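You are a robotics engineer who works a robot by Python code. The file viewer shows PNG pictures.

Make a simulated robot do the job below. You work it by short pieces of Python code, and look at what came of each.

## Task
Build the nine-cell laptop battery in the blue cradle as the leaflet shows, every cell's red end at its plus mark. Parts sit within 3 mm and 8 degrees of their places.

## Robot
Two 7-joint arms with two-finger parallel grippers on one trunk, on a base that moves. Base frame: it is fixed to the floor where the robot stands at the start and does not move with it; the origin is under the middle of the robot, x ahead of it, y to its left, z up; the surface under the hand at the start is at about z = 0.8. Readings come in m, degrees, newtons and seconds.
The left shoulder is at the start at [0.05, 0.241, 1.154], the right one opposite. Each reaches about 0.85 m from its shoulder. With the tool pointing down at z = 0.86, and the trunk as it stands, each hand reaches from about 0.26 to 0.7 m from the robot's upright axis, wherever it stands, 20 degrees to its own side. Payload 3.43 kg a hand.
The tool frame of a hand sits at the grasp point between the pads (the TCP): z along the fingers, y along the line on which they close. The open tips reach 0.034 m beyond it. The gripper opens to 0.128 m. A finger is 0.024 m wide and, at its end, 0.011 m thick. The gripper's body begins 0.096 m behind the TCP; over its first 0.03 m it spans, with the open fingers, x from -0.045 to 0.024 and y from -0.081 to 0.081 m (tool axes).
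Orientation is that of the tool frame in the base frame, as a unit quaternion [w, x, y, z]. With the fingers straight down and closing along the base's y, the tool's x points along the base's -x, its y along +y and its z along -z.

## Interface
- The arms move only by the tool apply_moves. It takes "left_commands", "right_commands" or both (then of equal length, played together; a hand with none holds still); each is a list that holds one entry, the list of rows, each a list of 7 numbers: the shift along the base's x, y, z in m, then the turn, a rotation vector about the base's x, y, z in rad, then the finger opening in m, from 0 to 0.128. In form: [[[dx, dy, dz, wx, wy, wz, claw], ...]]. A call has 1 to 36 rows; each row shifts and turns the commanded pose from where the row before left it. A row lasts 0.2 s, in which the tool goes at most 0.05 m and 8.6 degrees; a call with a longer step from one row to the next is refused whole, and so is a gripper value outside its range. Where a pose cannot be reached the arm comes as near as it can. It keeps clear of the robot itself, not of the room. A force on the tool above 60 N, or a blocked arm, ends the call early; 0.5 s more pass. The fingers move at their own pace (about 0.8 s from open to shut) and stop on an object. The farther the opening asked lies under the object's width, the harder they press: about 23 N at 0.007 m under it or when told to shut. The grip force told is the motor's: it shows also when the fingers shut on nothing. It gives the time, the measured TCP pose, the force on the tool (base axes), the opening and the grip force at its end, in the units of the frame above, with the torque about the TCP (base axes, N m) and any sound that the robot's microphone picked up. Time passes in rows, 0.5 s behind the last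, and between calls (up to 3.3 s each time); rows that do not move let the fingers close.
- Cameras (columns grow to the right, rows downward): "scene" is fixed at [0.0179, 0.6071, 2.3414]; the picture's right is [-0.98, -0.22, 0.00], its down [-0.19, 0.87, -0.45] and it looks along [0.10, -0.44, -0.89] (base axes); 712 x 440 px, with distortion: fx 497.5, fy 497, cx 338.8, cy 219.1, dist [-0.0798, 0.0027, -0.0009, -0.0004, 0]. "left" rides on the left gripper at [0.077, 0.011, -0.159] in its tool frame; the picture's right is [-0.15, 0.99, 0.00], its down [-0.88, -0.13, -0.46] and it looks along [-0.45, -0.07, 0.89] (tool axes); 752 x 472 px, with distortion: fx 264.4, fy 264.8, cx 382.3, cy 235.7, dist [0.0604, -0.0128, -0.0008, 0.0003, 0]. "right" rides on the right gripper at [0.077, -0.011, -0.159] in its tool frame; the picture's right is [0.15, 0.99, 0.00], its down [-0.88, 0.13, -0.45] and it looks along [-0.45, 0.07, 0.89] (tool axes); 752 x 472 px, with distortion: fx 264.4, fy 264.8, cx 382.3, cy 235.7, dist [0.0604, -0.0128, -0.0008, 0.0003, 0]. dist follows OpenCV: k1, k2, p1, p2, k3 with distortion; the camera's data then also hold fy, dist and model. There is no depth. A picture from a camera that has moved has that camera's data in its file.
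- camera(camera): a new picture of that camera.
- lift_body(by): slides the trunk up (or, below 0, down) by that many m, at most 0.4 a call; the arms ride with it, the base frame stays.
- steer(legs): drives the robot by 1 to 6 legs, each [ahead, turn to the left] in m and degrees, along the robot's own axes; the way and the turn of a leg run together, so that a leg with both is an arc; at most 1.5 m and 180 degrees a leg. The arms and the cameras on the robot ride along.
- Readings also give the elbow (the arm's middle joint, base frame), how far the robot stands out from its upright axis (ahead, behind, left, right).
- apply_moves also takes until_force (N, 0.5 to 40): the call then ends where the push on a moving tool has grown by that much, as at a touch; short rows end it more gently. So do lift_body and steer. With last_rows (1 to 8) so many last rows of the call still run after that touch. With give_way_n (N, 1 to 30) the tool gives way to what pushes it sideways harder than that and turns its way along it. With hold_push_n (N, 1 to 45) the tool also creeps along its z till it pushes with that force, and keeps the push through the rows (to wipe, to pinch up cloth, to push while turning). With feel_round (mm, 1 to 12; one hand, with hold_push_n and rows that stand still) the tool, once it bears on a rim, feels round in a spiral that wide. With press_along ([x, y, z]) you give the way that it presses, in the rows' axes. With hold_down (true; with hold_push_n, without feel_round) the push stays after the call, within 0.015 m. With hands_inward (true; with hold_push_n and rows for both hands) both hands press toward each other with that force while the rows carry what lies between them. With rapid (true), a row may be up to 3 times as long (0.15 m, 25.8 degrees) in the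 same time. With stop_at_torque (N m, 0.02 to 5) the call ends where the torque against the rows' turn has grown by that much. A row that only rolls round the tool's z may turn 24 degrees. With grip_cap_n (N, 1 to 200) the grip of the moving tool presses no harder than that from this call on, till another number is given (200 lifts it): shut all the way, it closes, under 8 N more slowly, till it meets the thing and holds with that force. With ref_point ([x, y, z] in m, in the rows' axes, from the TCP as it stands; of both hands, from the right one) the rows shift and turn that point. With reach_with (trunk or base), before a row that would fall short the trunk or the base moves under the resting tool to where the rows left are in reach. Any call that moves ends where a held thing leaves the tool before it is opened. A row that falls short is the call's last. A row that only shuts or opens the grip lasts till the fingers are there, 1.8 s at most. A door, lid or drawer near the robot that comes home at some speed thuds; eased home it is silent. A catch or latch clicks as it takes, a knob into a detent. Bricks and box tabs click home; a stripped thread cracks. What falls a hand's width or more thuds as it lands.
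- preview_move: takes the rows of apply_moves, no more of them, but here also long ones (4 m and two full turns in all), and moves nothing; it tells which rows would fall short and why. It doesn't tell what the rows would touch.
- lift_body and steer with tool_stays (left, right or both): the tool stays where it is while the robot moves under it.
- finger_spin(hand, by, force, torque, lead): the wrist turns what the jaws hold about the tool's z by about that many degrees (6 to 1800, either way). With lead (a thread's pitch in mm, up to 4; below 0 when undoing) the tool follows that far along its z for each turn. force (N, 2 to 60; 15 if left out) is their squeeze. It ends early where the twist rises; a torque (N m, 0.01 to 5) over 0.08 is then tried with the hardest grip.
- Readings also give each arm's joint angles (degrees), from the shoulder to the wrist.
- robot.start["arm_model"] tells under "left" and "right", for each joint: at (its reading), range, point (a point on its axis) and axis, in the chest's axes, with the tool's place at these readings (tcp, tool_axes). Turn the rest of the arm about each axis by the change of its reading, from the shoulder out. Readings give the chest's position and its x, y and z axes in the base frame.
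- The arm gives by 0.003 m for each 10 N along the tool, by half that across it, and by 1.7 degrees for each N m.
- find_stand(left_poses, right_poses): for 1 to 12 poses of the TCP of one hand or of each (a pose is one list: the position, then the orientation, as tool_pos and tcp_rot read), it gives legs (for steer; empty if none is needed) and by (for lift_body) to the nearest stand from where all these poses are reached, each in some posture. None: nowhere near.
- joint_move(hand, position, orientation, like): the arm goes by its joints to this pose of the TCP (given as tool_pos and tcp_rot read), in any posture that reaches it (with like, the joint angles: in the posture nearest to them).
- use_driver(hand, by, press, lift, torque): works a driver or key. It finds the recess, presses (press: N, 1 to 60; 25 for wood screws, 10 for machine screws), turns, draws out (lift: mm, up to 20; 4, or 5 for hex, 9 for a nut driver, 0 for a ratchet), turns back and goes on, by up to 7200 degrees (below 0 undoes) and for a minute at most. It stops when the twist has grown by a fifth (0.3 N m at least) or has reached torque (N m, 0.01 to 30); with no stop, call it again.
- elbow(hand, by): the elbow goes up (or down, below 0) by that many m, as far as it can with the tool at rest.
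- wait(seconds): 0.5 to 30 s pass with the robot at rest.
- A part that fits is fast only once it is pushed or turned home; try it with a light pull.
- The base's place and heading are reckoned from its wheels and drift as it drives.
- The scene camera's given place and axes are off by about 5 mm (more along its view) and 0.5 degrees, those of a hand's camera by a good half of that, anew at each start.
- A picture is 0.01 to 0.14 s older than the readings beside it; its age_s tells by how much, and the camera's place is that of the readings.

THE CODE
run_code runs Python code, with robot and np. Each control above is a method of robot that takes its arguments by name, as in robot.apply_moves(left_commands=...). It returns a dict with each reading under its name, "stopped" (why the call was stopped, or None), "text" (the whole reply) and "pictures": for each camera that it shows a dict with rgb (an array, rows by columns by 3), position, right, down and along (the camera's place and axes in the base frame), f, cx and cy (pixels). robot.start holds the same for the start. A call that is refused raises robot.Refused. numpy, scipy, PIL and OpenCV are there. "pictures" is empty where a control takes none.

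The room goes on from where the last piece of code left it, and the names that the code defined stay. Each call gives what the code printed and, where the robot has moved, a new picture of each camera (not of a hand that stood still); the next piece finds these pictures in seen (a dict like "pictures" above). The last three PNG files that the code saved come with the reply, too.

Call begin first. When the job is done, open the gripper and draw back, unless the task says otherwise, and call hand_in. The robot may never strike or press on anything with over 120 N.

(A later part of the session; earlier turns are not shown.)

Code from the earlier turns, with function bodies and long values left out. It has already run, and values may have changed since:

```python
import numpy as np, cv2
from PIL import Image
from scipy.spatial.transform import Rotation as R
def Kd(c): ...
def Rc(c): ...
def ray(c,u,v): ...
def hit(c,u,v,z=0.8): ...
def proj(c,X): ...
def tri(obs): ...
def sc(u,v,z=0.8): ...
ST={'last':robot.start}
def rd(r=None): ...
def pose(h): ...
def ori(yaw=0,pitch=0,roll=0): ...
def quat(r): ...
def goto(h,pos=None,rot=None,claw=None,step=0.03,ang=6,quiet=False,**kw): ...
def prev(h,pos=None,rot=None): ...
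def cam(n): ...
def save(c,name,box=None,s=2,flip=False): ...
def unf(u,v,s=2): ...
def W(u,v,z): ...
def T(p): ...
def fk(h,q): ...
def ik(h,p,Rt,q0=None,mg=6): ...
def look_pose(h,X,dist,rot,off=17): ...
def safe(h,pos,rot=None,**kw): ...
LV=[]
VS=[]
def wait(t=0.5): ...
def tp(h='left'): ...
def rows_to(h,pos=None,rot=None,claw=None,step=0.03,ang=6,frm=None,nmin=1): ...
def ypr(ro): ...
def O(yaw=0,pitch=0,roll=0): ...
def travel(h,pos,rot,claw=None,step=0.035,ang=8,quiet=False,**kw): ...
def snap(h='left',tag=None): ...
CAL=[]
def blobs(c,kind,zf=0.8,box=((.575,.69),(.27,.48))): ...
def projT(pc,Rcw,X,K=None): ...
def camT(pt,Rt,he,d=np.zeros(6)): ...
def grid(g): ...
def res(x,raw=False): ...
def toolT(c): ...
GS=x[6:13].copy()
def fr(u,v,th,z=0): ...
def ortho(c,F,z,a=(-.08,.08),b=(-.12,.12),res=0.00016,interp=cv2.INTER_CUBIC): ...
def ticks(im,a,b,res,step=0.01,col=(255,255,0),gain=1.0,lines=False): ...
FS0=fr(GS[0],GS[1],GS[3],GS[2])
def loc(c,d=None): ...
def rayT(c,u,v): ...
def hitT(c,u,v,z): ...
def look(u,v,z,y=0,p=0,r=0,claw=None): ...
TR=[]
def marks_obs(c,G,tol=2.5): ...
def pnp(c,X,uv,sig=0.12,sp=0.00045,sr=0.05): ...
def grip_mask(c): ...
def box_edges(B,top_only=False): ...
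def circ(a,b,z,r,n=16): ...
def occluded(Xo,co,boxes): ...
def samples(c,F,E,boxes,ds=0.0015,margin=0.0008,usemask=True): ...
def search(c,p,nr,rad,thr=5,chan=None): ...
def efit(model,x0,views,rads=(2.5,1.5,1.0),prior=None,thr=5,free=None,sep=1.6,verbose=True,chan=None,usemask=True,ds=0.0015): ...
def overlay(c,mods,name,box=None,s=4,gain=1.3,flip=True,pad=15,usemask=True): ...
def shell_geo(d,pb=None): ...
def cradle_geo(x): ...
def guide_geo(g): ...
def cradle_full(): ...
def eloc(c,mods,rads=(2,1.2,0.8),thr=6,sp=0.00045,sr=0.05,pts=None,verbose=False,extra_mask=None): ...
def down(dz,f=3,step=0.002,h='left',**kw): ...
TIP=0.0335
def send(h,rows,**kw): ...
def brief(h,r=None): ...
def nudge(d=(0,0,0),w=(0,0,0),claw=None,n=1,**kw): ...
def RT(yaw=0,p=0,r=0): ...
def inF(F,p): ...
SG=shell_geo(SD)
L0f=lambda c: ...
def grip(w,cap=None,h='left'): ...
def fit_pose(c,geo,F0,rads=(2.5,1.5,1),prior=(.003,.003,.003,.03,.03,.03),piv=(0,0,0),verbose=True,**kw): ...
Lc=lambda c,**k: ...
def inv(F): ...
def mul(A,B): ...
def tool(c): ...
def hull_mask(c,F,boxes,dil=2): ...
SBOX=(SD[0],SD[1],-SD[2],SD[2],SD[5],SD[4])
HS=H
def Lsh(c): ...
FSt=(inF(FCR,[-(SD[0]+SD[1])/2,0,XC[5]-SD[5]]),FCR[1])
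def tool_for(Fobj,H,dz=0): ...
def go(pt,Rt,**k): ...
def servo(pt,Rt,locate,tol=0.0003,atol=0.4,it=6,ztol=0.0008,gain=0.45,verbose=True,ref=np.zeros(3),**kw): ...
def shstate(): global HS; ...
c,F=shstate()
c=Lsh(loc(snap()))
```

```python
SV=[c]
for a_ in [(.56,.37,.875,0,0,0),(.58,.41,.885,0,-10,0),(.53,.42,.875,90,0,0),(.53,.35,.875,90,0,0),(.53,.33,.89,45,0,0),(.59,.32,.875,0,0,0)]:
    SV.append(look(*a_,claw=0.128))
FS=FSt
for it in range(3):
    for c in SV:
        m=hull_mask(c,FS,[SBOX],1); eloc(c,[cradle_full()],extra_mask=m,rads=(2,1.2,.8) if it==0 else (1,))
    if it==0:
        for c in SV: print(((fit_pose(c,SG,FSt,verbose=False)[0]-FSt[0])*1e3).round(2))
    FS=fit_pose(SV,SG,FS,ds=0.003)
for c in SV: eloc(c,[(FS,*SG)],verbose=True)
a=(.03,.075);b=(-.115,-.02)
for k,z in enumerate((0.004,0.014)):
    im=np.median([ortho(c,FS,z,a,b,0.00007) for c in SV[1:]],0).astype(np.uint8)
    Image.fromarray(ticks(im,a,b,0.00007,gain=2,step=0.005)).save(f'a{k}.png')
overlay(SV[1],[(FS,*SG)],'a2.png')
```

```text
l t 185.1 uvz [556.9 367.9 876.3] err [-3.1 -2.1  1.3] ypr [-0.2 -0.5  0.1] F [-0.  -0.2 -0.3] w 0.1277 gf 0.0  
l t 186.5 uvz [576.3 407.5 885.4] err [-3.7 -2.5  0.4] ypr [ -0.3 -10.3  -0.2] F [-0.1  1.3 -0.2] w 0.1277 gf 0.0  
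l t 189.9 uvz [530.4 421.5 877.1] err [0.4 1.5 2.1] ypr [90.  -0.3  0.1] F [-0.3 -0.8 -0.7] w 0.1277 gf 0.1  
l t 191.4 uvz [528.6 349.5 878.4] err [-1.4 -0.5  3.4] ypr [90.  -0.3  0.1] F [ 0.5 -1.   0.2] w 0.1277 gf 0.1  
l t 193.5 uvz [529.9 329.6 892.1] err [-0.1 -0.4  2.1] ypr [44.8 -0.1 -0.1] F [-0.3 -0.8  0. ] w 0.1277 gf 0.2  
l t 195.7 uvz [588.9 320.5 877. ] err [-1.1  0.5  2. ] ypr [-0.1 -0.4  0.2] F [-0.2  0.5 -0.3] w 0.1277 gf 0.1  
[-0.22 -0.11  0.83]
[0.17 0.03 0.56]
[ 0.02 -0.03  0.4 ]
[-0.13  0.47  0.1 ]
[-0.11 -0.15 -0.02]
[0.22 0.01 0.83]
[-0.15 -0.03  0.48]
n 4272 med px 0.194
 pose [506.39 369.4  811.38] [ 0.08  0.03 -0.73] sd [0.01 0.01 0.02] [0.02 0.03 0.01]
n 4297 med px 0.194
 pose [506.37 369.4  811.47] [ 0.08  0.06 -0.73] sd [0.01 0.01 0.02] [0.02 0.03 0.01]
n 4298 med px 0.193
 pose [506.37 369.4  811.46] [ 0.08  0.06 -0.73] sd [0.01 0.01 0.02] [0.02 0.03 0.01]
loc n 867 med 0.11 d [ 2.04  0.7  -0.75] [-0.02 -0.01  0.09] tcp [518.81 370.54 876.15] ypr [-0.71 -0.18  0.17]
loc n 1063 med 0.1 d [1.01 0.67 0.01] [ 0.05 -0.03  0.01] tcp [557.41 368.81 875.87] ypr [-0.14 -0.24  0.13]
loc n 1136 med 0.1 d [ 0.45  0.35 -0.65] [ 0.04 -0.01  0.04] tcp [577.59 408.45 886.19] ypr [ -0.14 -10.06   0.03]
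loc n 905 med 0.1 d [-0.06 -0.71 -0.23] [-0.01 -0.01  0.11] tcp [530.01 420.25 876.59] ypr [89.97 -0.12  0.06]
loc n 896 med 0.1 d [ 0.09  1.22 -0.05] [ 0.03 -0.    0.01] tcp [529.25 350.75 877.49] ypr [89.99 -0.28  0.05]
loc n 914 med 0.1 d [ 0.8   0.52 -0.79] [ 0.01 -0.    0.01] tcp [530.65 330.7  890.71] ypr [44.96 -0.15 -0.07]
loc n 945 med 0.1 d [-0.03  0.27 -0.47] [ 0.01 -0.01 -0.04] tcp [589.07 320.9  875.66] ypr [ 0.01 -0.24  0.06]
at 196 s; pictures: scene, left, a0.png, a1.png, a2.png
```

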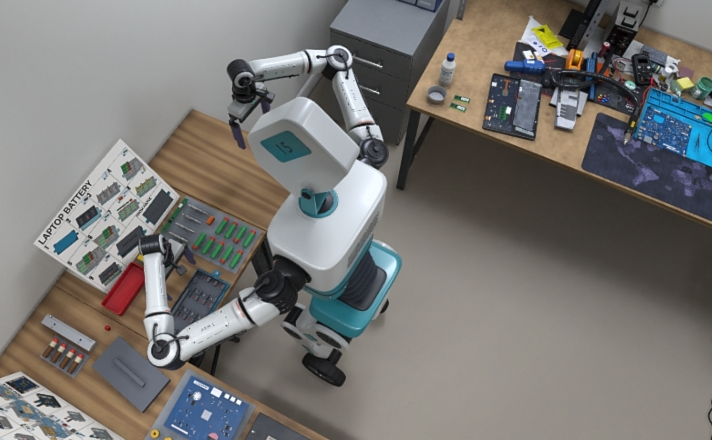

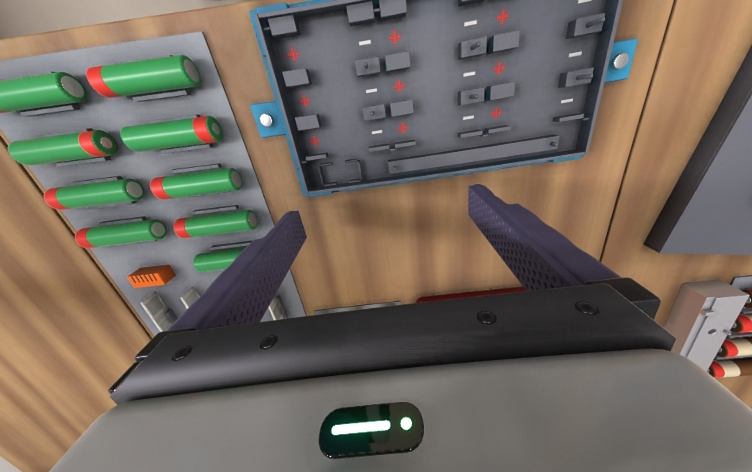

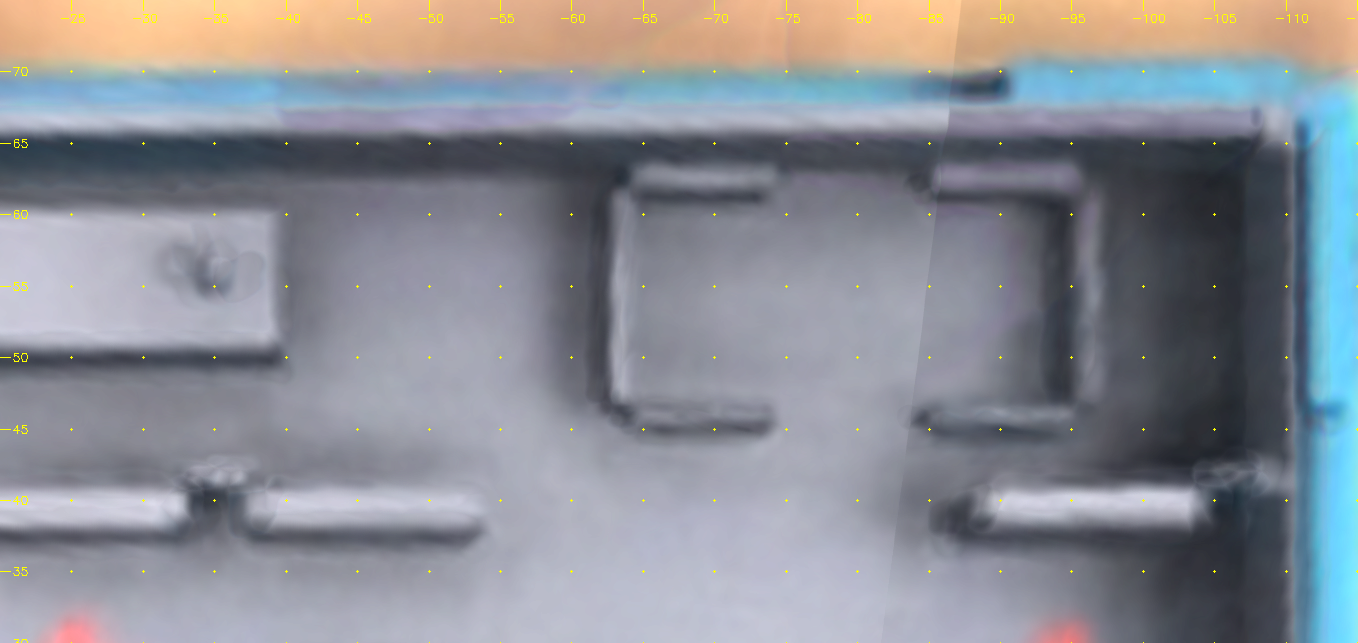

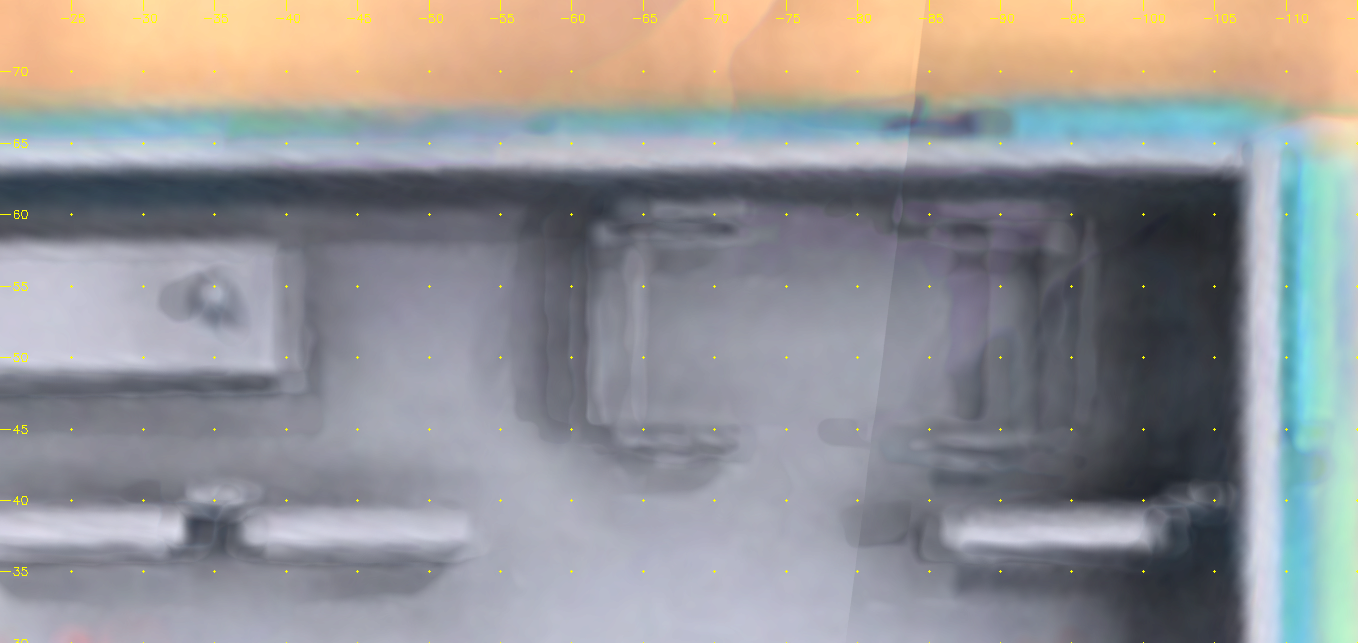

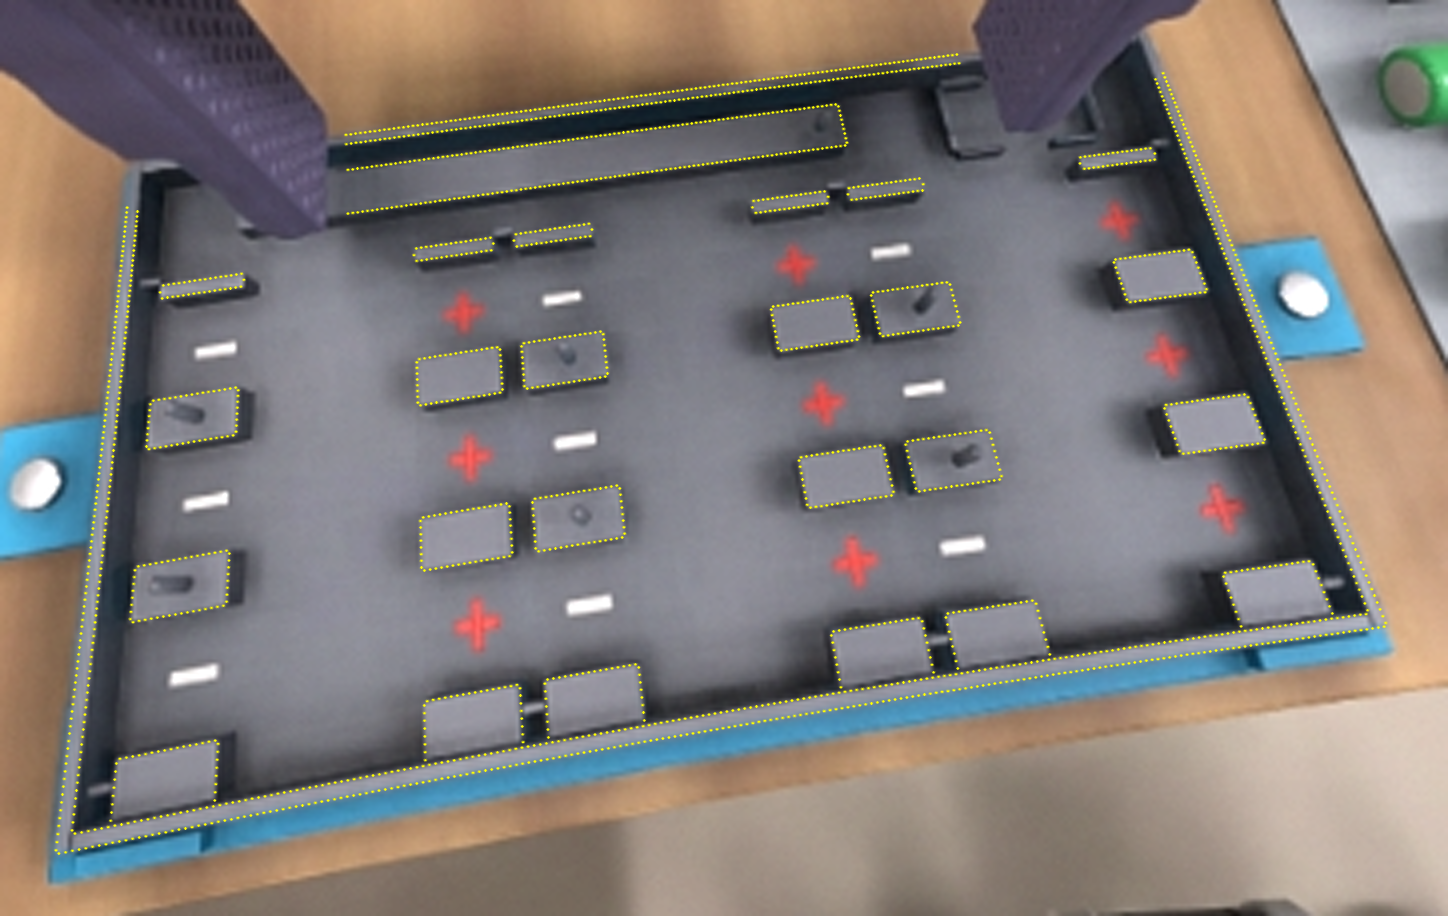

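```python
def pins_geo(h1=0.022,h2=0.014,r=0.0015):
    E=[]
    for j in(-1,0,1):
        for s_ in(-1,1): E+=circ(s_*GS[4]/2,j*GS[5]+GS[6],h1,r,8)
    for b in(0.0848,-0.0351): E+=circ(0.0548,b,h2,r,8)
    return E,[]
for c in CAL: c['pt']=None
ims=[overlay(c,[(F_,*pins_geo())],None,s=8,gain=2,box=bx) for c,F_,bx in ((CAL[5],FS0,None),(SV[4],FS,None))]
for k,im in enumerate(ims): Image.fromarray(im).save(f'a{k}.png')
F_=fr(.70,.13,GS[3]); a=(-.08,.09);b=(-.1,.1)
im=np.hstack([ticks(ortho(c,F_,0.82,a,b,0.00026),a,b,0.00026) for c in (TR[2],TR[5])]); Image.fromarray(im).save('a2.png')
```

```text
at 196 s; pictures: a0.png, a1.png, a2.png
```

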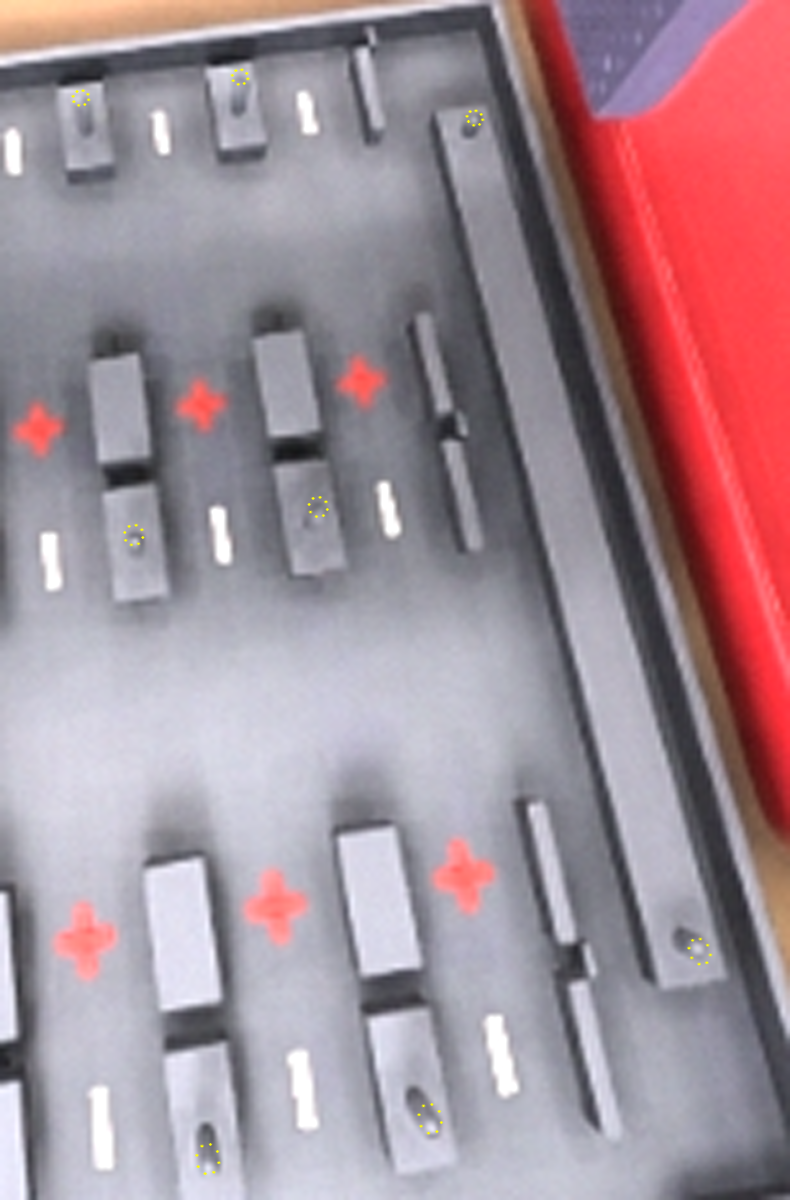

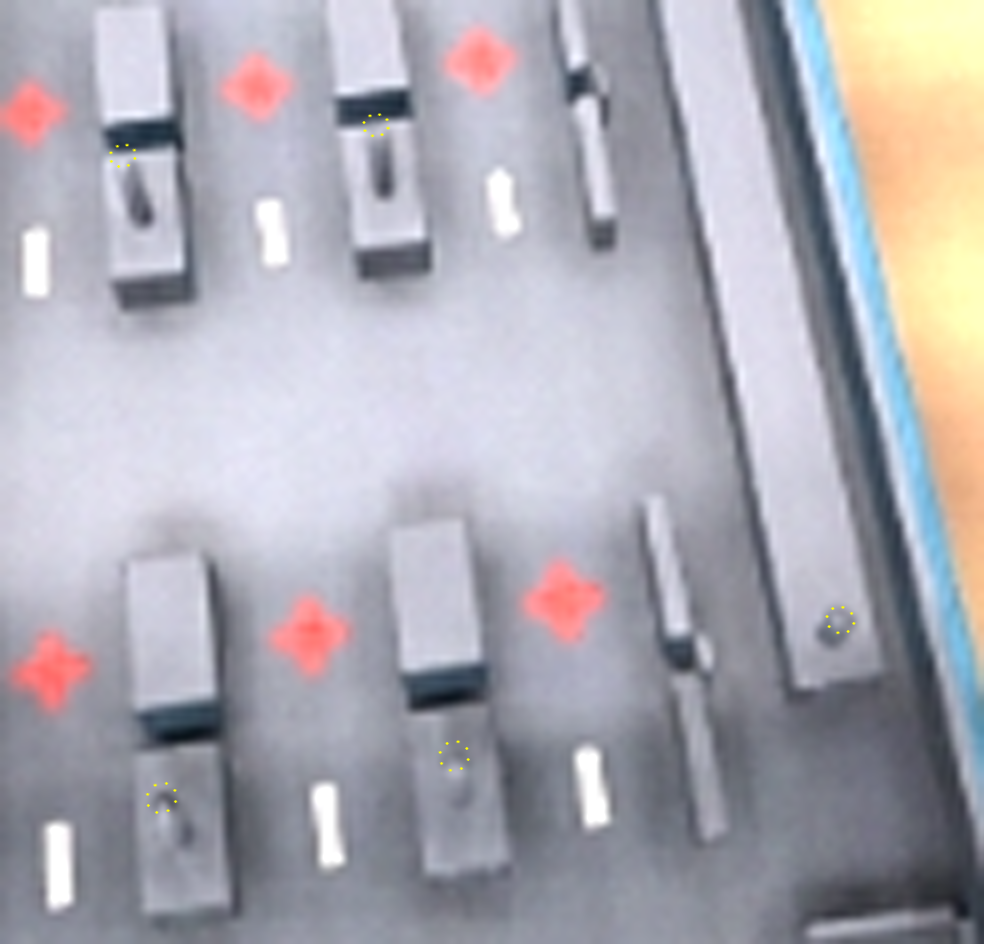

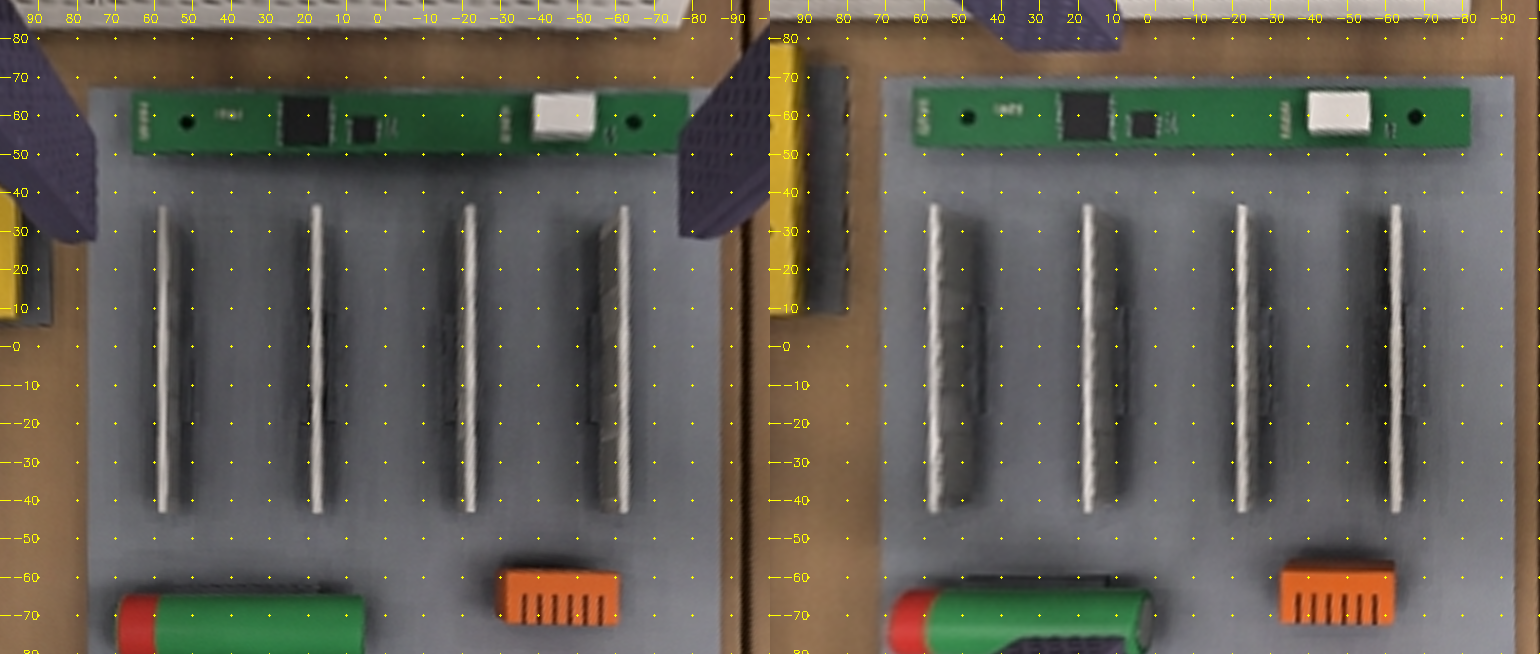

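```python
def strips_geo(x):
    u,v,th,p,hl,ht,z1,z0=x; E=[];B=[]
    for k in(-1.5,-.5,.5,1.5):
        b=(-hl,hl,k*p-ht,k*p+ht,z0,z1);B.append(b);E+=box_edges(b,True)
    return fr(u,v,th),E,B
xs_,sd=efit(strips_geo,[0.6967,0.1277,GS[3],0.04,0.04,0.0013,0.82,0.802],TR+[CAL[0],CAL[3],CAL[9]],rads=(1.5,1,1),sep=0);print(xs_.round(5),(sd*1e3).round(2))
XST=xs_
overlay(CAL[3],[strips_geo(xs_)],'a0.png',s=8,gain=1.3)
overlay(TR[6],[strips_geo(xs_)],'a1.png',s=8,gain=1.3)
save(VS[-1] if 0 else LV[1],'a2.png',box=(355,75,455,145),s=14,flip=True)
```

```text
n 2825 med px 0.194
[ 0.69665  0.12782 -0.01198  0.03987  0.03979  0.00113  0.8207   0.802  ] [ 0.04  0.01  0.28  0.01  0.04  0.01  0.02 10.  ]
at 196 s; pictures: a0.png, a1.png, a2.png
```

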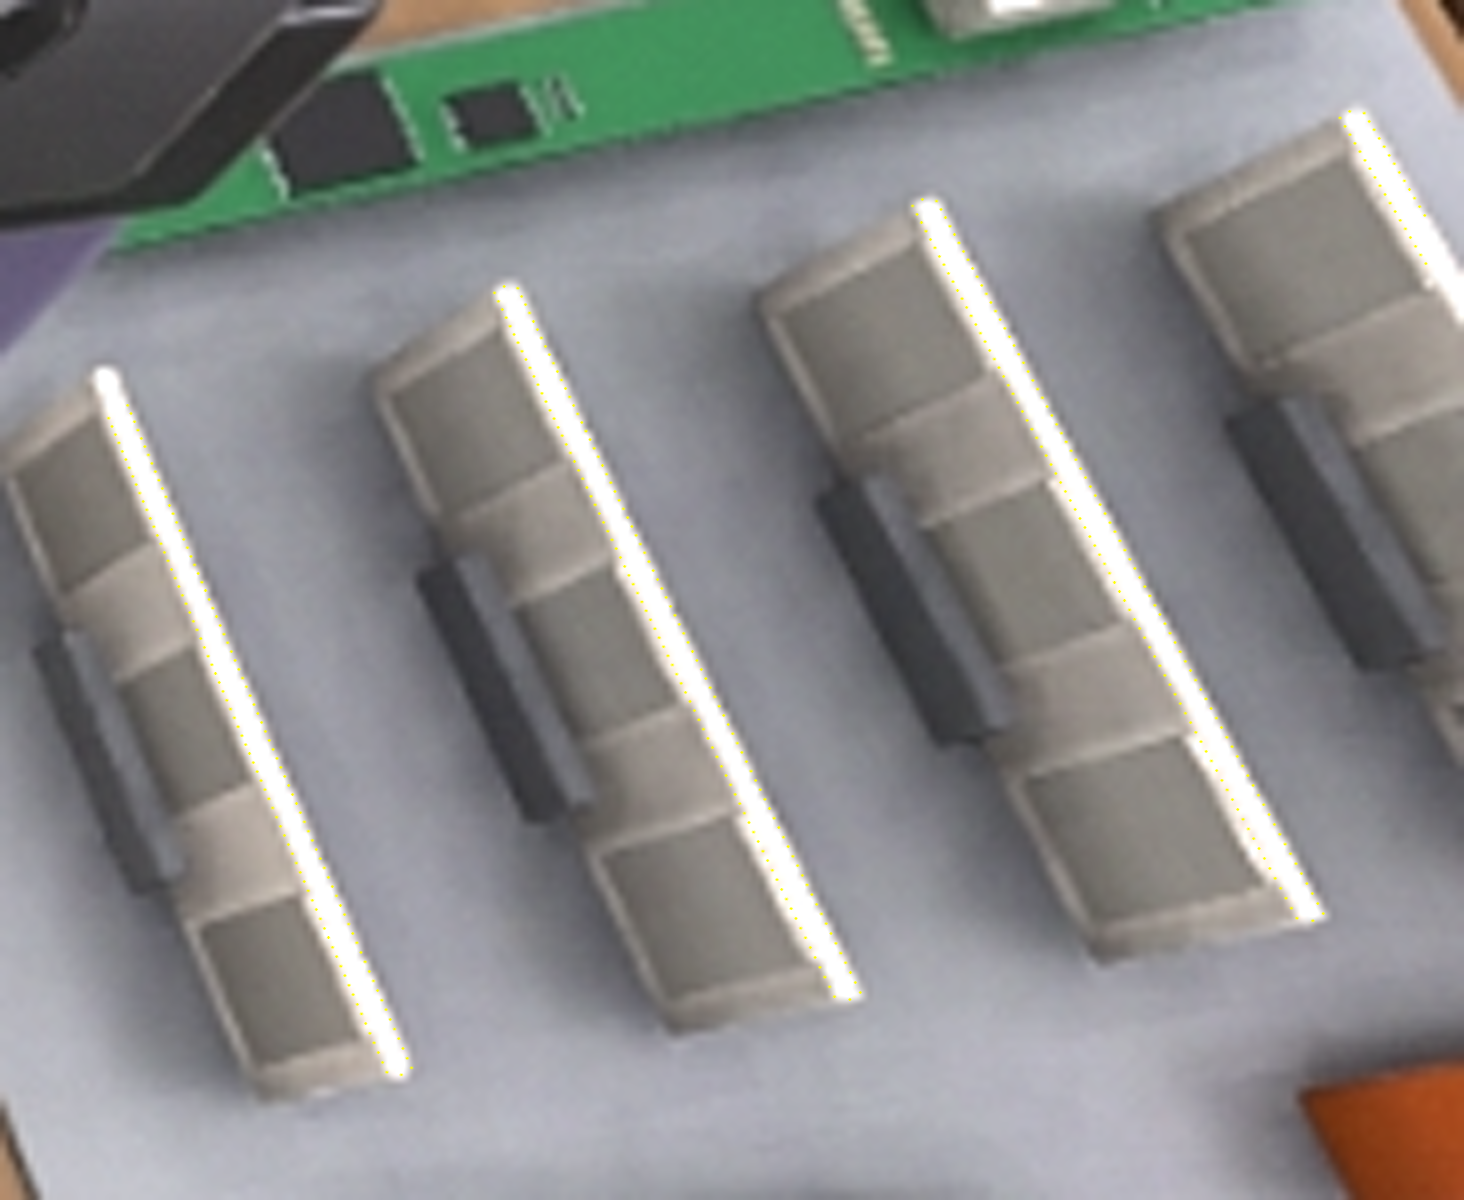

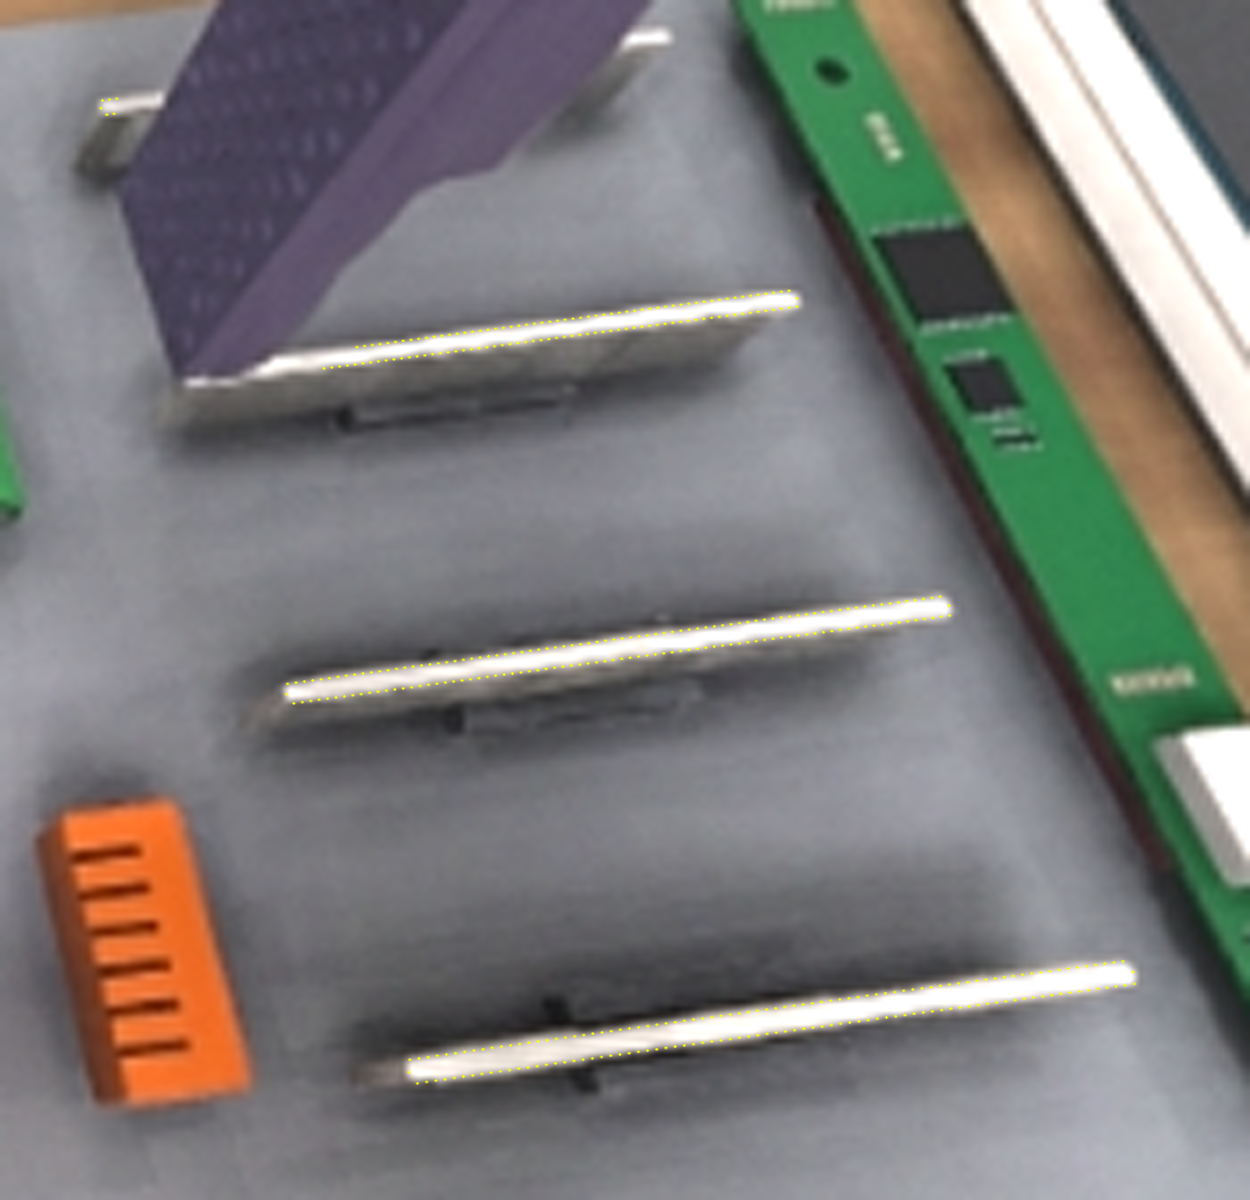

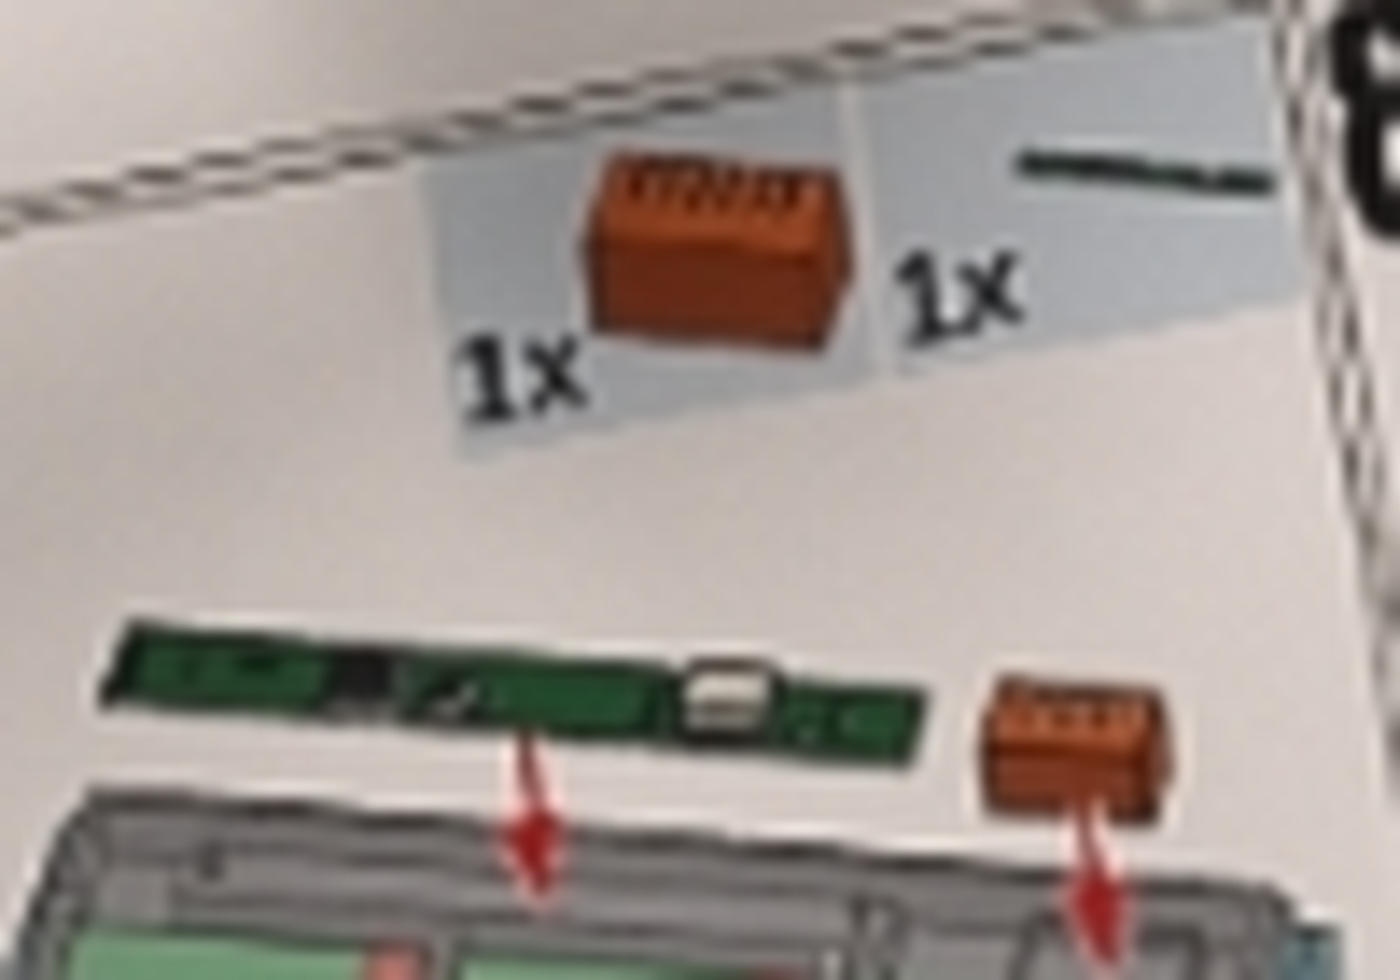

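```python
def strips_geo2(x):
    u,v,th,p,hl,ht,z1,z0=x; E=[];B=[]
    for k in(-1.5,-.5,.5,1.5):
        b=(-hl,hl,k*p-ht,k*p+ht,z0,z1);B+=[b,(-.016,.016,k*p-.005,k*p+.005,z0-.001,z0+.006)];E+=box_edges(b)
    return fr(u,v,th),E,B
x2,sd=efit(strips_geo2,np.r_[XST[:7],0.803],TR[3:5]+[CAL[0],CAL[3],CAL[9],CAL[12],CAL[13]],rads=(1.5,1,1),free=[7]);print(x2.round(5),(sd*1e3).round(2))
overlay(CAL[3],[strips_geo2(x2)],'a0.png',s=8,gain=1.3)
def mat_geo(x):
    u0,u1,v0,v1,z1=x; b=(u0,u1,v0,v1,0.801,z1); return fr(0,0,GS[3]),box_edges(b,True),[b]
Fm=fr(0,0,GS[3]); a=(.43,.79);b=(.02,.34)
im=np.median([ortho(c,Fm,0.803,a,b,0.0003) for c in (TR[0],TR[1],TR[2],TR[5],TR[6])],0).astype(np.uint8)
Image.fromarray(ticks(ortho(TR[1],Fm,0.803,a,b,0.0003),a,b,0.0003,gain=1.2)).save('a1.png')
```

```text
n 2057 med px 0.172
[ 0.69665  0.12782 -0.01198  0.03987  0.03979  0.00113  0.8207   0.80348] [0.   0.   0.   0.   0.   0.   0.   0.02]
at 196 s; pictures: a0.png, a1.png
```

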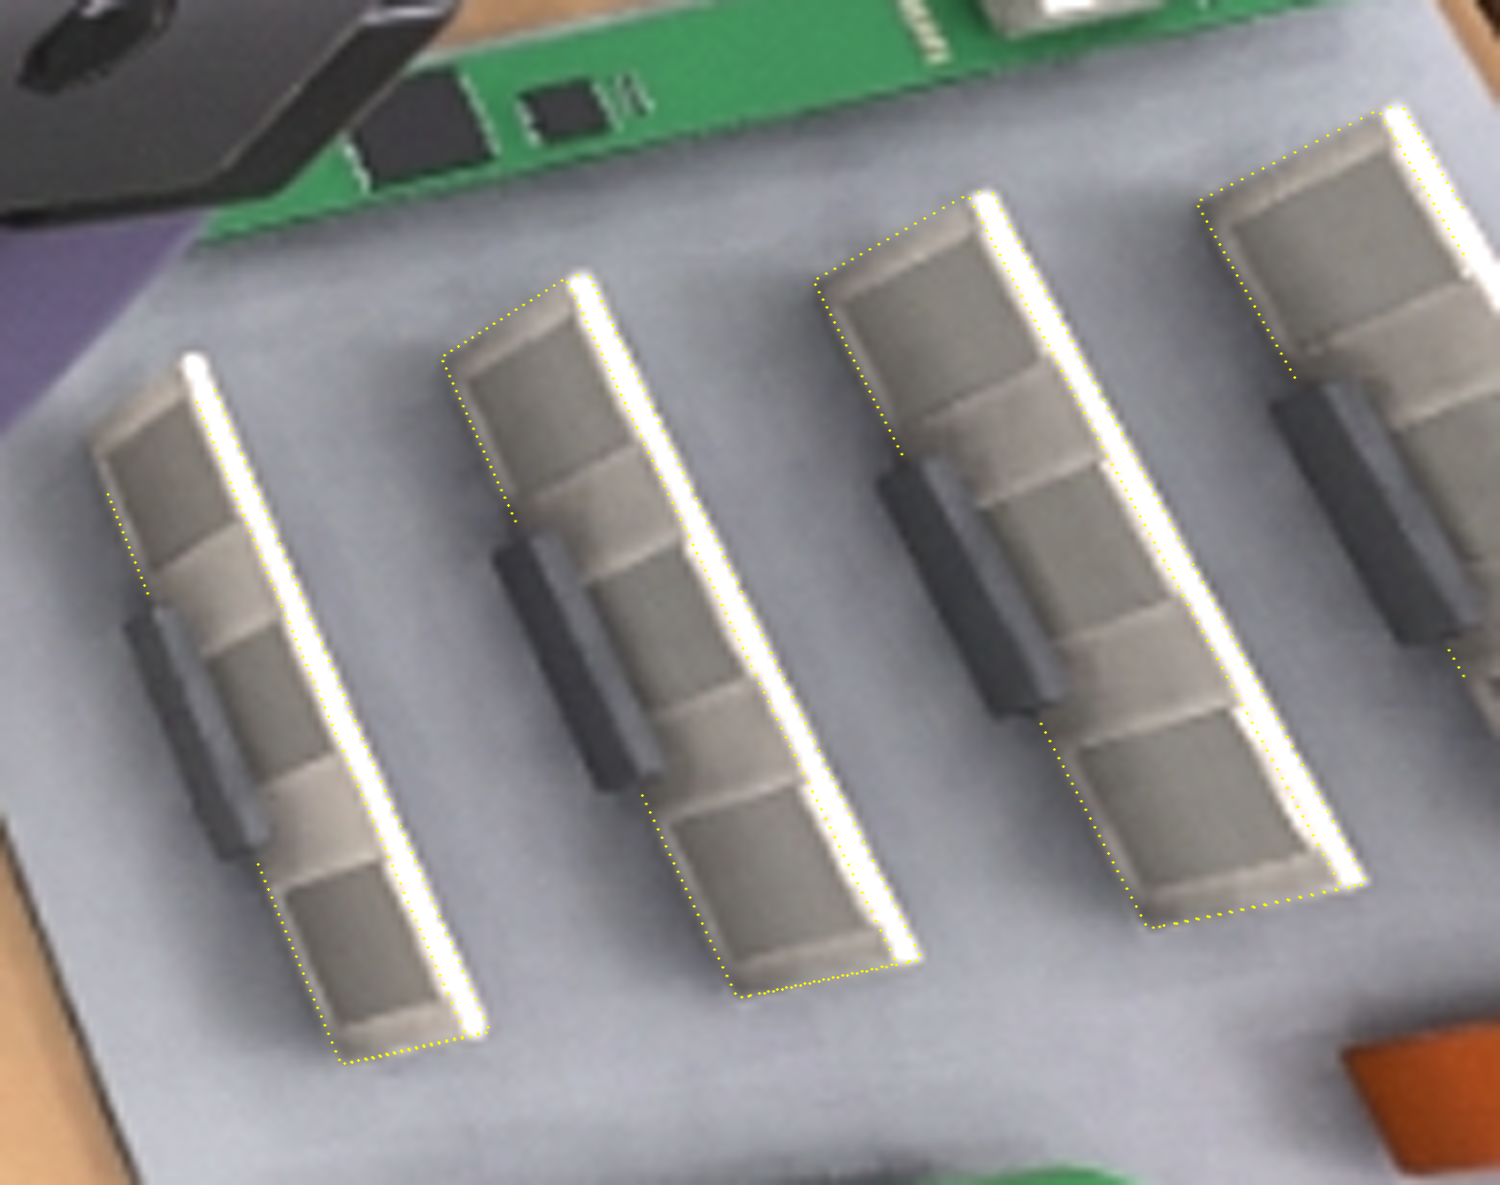

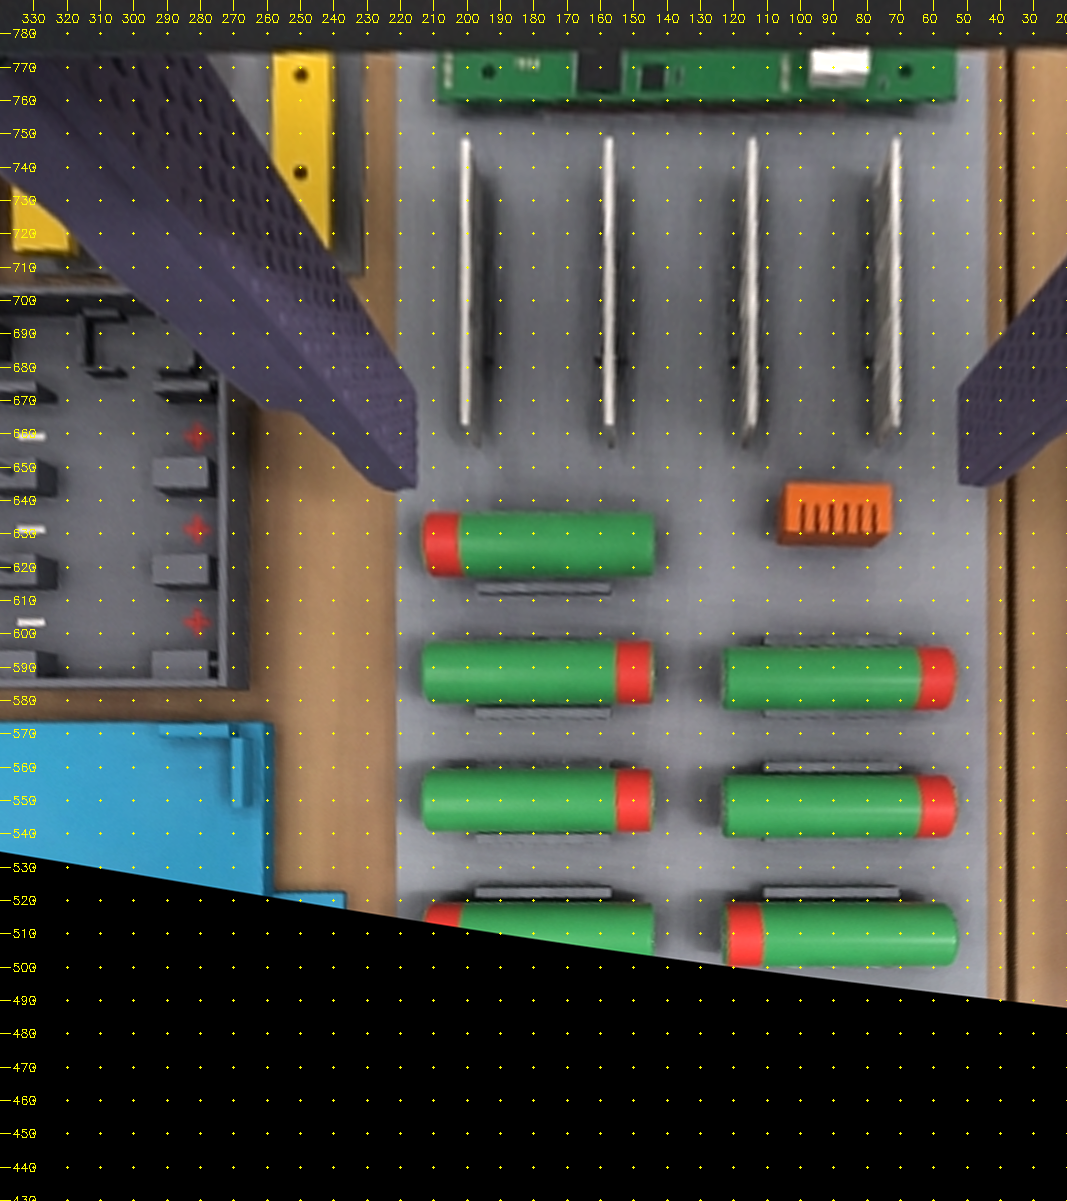

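```python
xm,sd=efit(mat_geo,[0.447,0.7705,0.044,0.2215,0.803],TR,rads=(3,2,1,1),ds=0.004);print(xm.round(5),(sd*1e3).round(2))
MAT=mat_geo(xm)
STB=(-.0398,.0398,-.0011,.0011,0,.0172); STG=(box_edges(STB,True),[STB])
Fst=fr(*XST[:3])
STRIPS={k:(inF(Fst,[0,(k-1.5)*XST[3],0.8035]),Fst[1]) for k in range(4)}
PLACED={}   # name: (F,E,B)
HELD={}
def wmask(c,extra=()):
    m=np.zeros((472,752),np.uint8)
    for F,E,B in list(PLACED.values())+list(extra): m|=hull_mask(c,F,B,1)
    if HELD: m|=hull_mask(c,mul(toolT(c),HELD['H']),HELD['B'],3)
    return m
def Lshell(c,**k): return eloc(c,[(FS,*SG)],extra_mask=wmask(c),**k)
def Ltray(c,**k): return eloc(c,[MAT]+[(F,*STG) for F in STRIPS.values()],**k)
def frame_go(F,p,yaw=0,**k): 
    return go(inF(F,p),F[1]@RTrel(yaw),**k)
def RTrel(yaw=0,p=0,r=0): return ori(yaw,p,r).as_matrix()
def pick_strip(k,depth):
    F=STRIPS[k]; pg=inF(F,[0.029,0,0.0172-depth+TIP]); Rg=F[1]@RTrel(0)
    go(pg+[0,0,0.04],Rg,claw=0.014,quiet=True)
    go(pg+[0,0,depth+0.006],Rg,step=0.01,quiet=True)
    c=servo(pg+[0,0,depth+0.005],Rg,Ltray,tol=0.001,it=3,ztol=0.002)
    down(c['pt'][2]-pg[2]-0.0007,3,0.003)
    c=servo(pg,Rg,Ltray,tol=(0.001,0.0004),it=6,ztol=0.0005)
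    grip(0.006); grip(0.0,cap=20)
    c=Ltray(loc(snap())); H=mul(inv(tool(c)),F)
    print('H at pick',(H[0]*1e3).round(2))
    del STRIPS[k]; HELD.update(H=H,B=[STB])
    nudge([0,0,0.01],n=4,until_force=6); brief('left'); nudge([0,0,0.035],n=3)
    c=Ltray(loc(snap()))
    F2=fit_pose(c,STG,mul(tool(c),H),prior=(.0005,.001,.0002,.002,.002,.02),sep=0,piv=(0,0,.017))
    HELD['H']=mul(inv(tool(c)),F2); print('H now',(HELD['H'][0]*1e3).round(2),np.degrees(R.from_matrix(HELD['H'][1]@RTrel(0)).as_rotvec()).round(2))
    overlay(c,[(F2,*STG)],'a0.png',s=8,pad=35,gain=1)
    return c
c=pick_strip(3,0.0065)
```

```text
n 840 med px 0.134
[0.45299 0.7716  0.04426 0.22116 0.80298] [0.04 0.06 0.02 0.02 0.05]
 servo 2 [-0.23 -0.44 -0.82] [-0.12 -0.15  0.14] True
l t 201.8 uvz [726.8 187.9 847.9] err [ 0.2 -0.7  0.5] ypr [-0.8 -0.2  0.1] F [0.3 0.4 0.3] w 0.0142 gf 0.0  
 servo 6 [-0.07  0.16 -0.17] [-0.13 -0.12  0.1 ] True
l t 208.5 uvz [726.6 186.  847.2] err [ 0.  -0.7 -0.2] ypr [-0.8 -0.2  0.1] F [ 0.1 -0.1  0.4] w 0.0068 gf 0.1  
l t 209.6 uvz [726.6 186.  847.2] err [ 0.  -0.7 -0.2] ypr [-0.8 -0.2  0.1] F [ 1.   0.7 -0.1] w 0.0022 gf 23.3  
H at pick [28.97 -0.03 44.47]
l t 211.2 uvz [727.1 187.2 857.3] err [ 0.6  0.6 -0.1] ypr [-0.8 -0.2  0.1] F [ 1.4 -0.6 -0.8] w 0.0022 gf 22.4  
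n 60 med px 0.105
 pose [696.49 187.47 849.17] [ 0.05  0.05 -0.95] sd [0.14 0.05 0.2 ] [0.11 0.11 0.13]
H now [29.16 -0.27 44.48] [ 0.13 -0.12  0.14]
at 213 s; pictures: scene, left, a0.png
```

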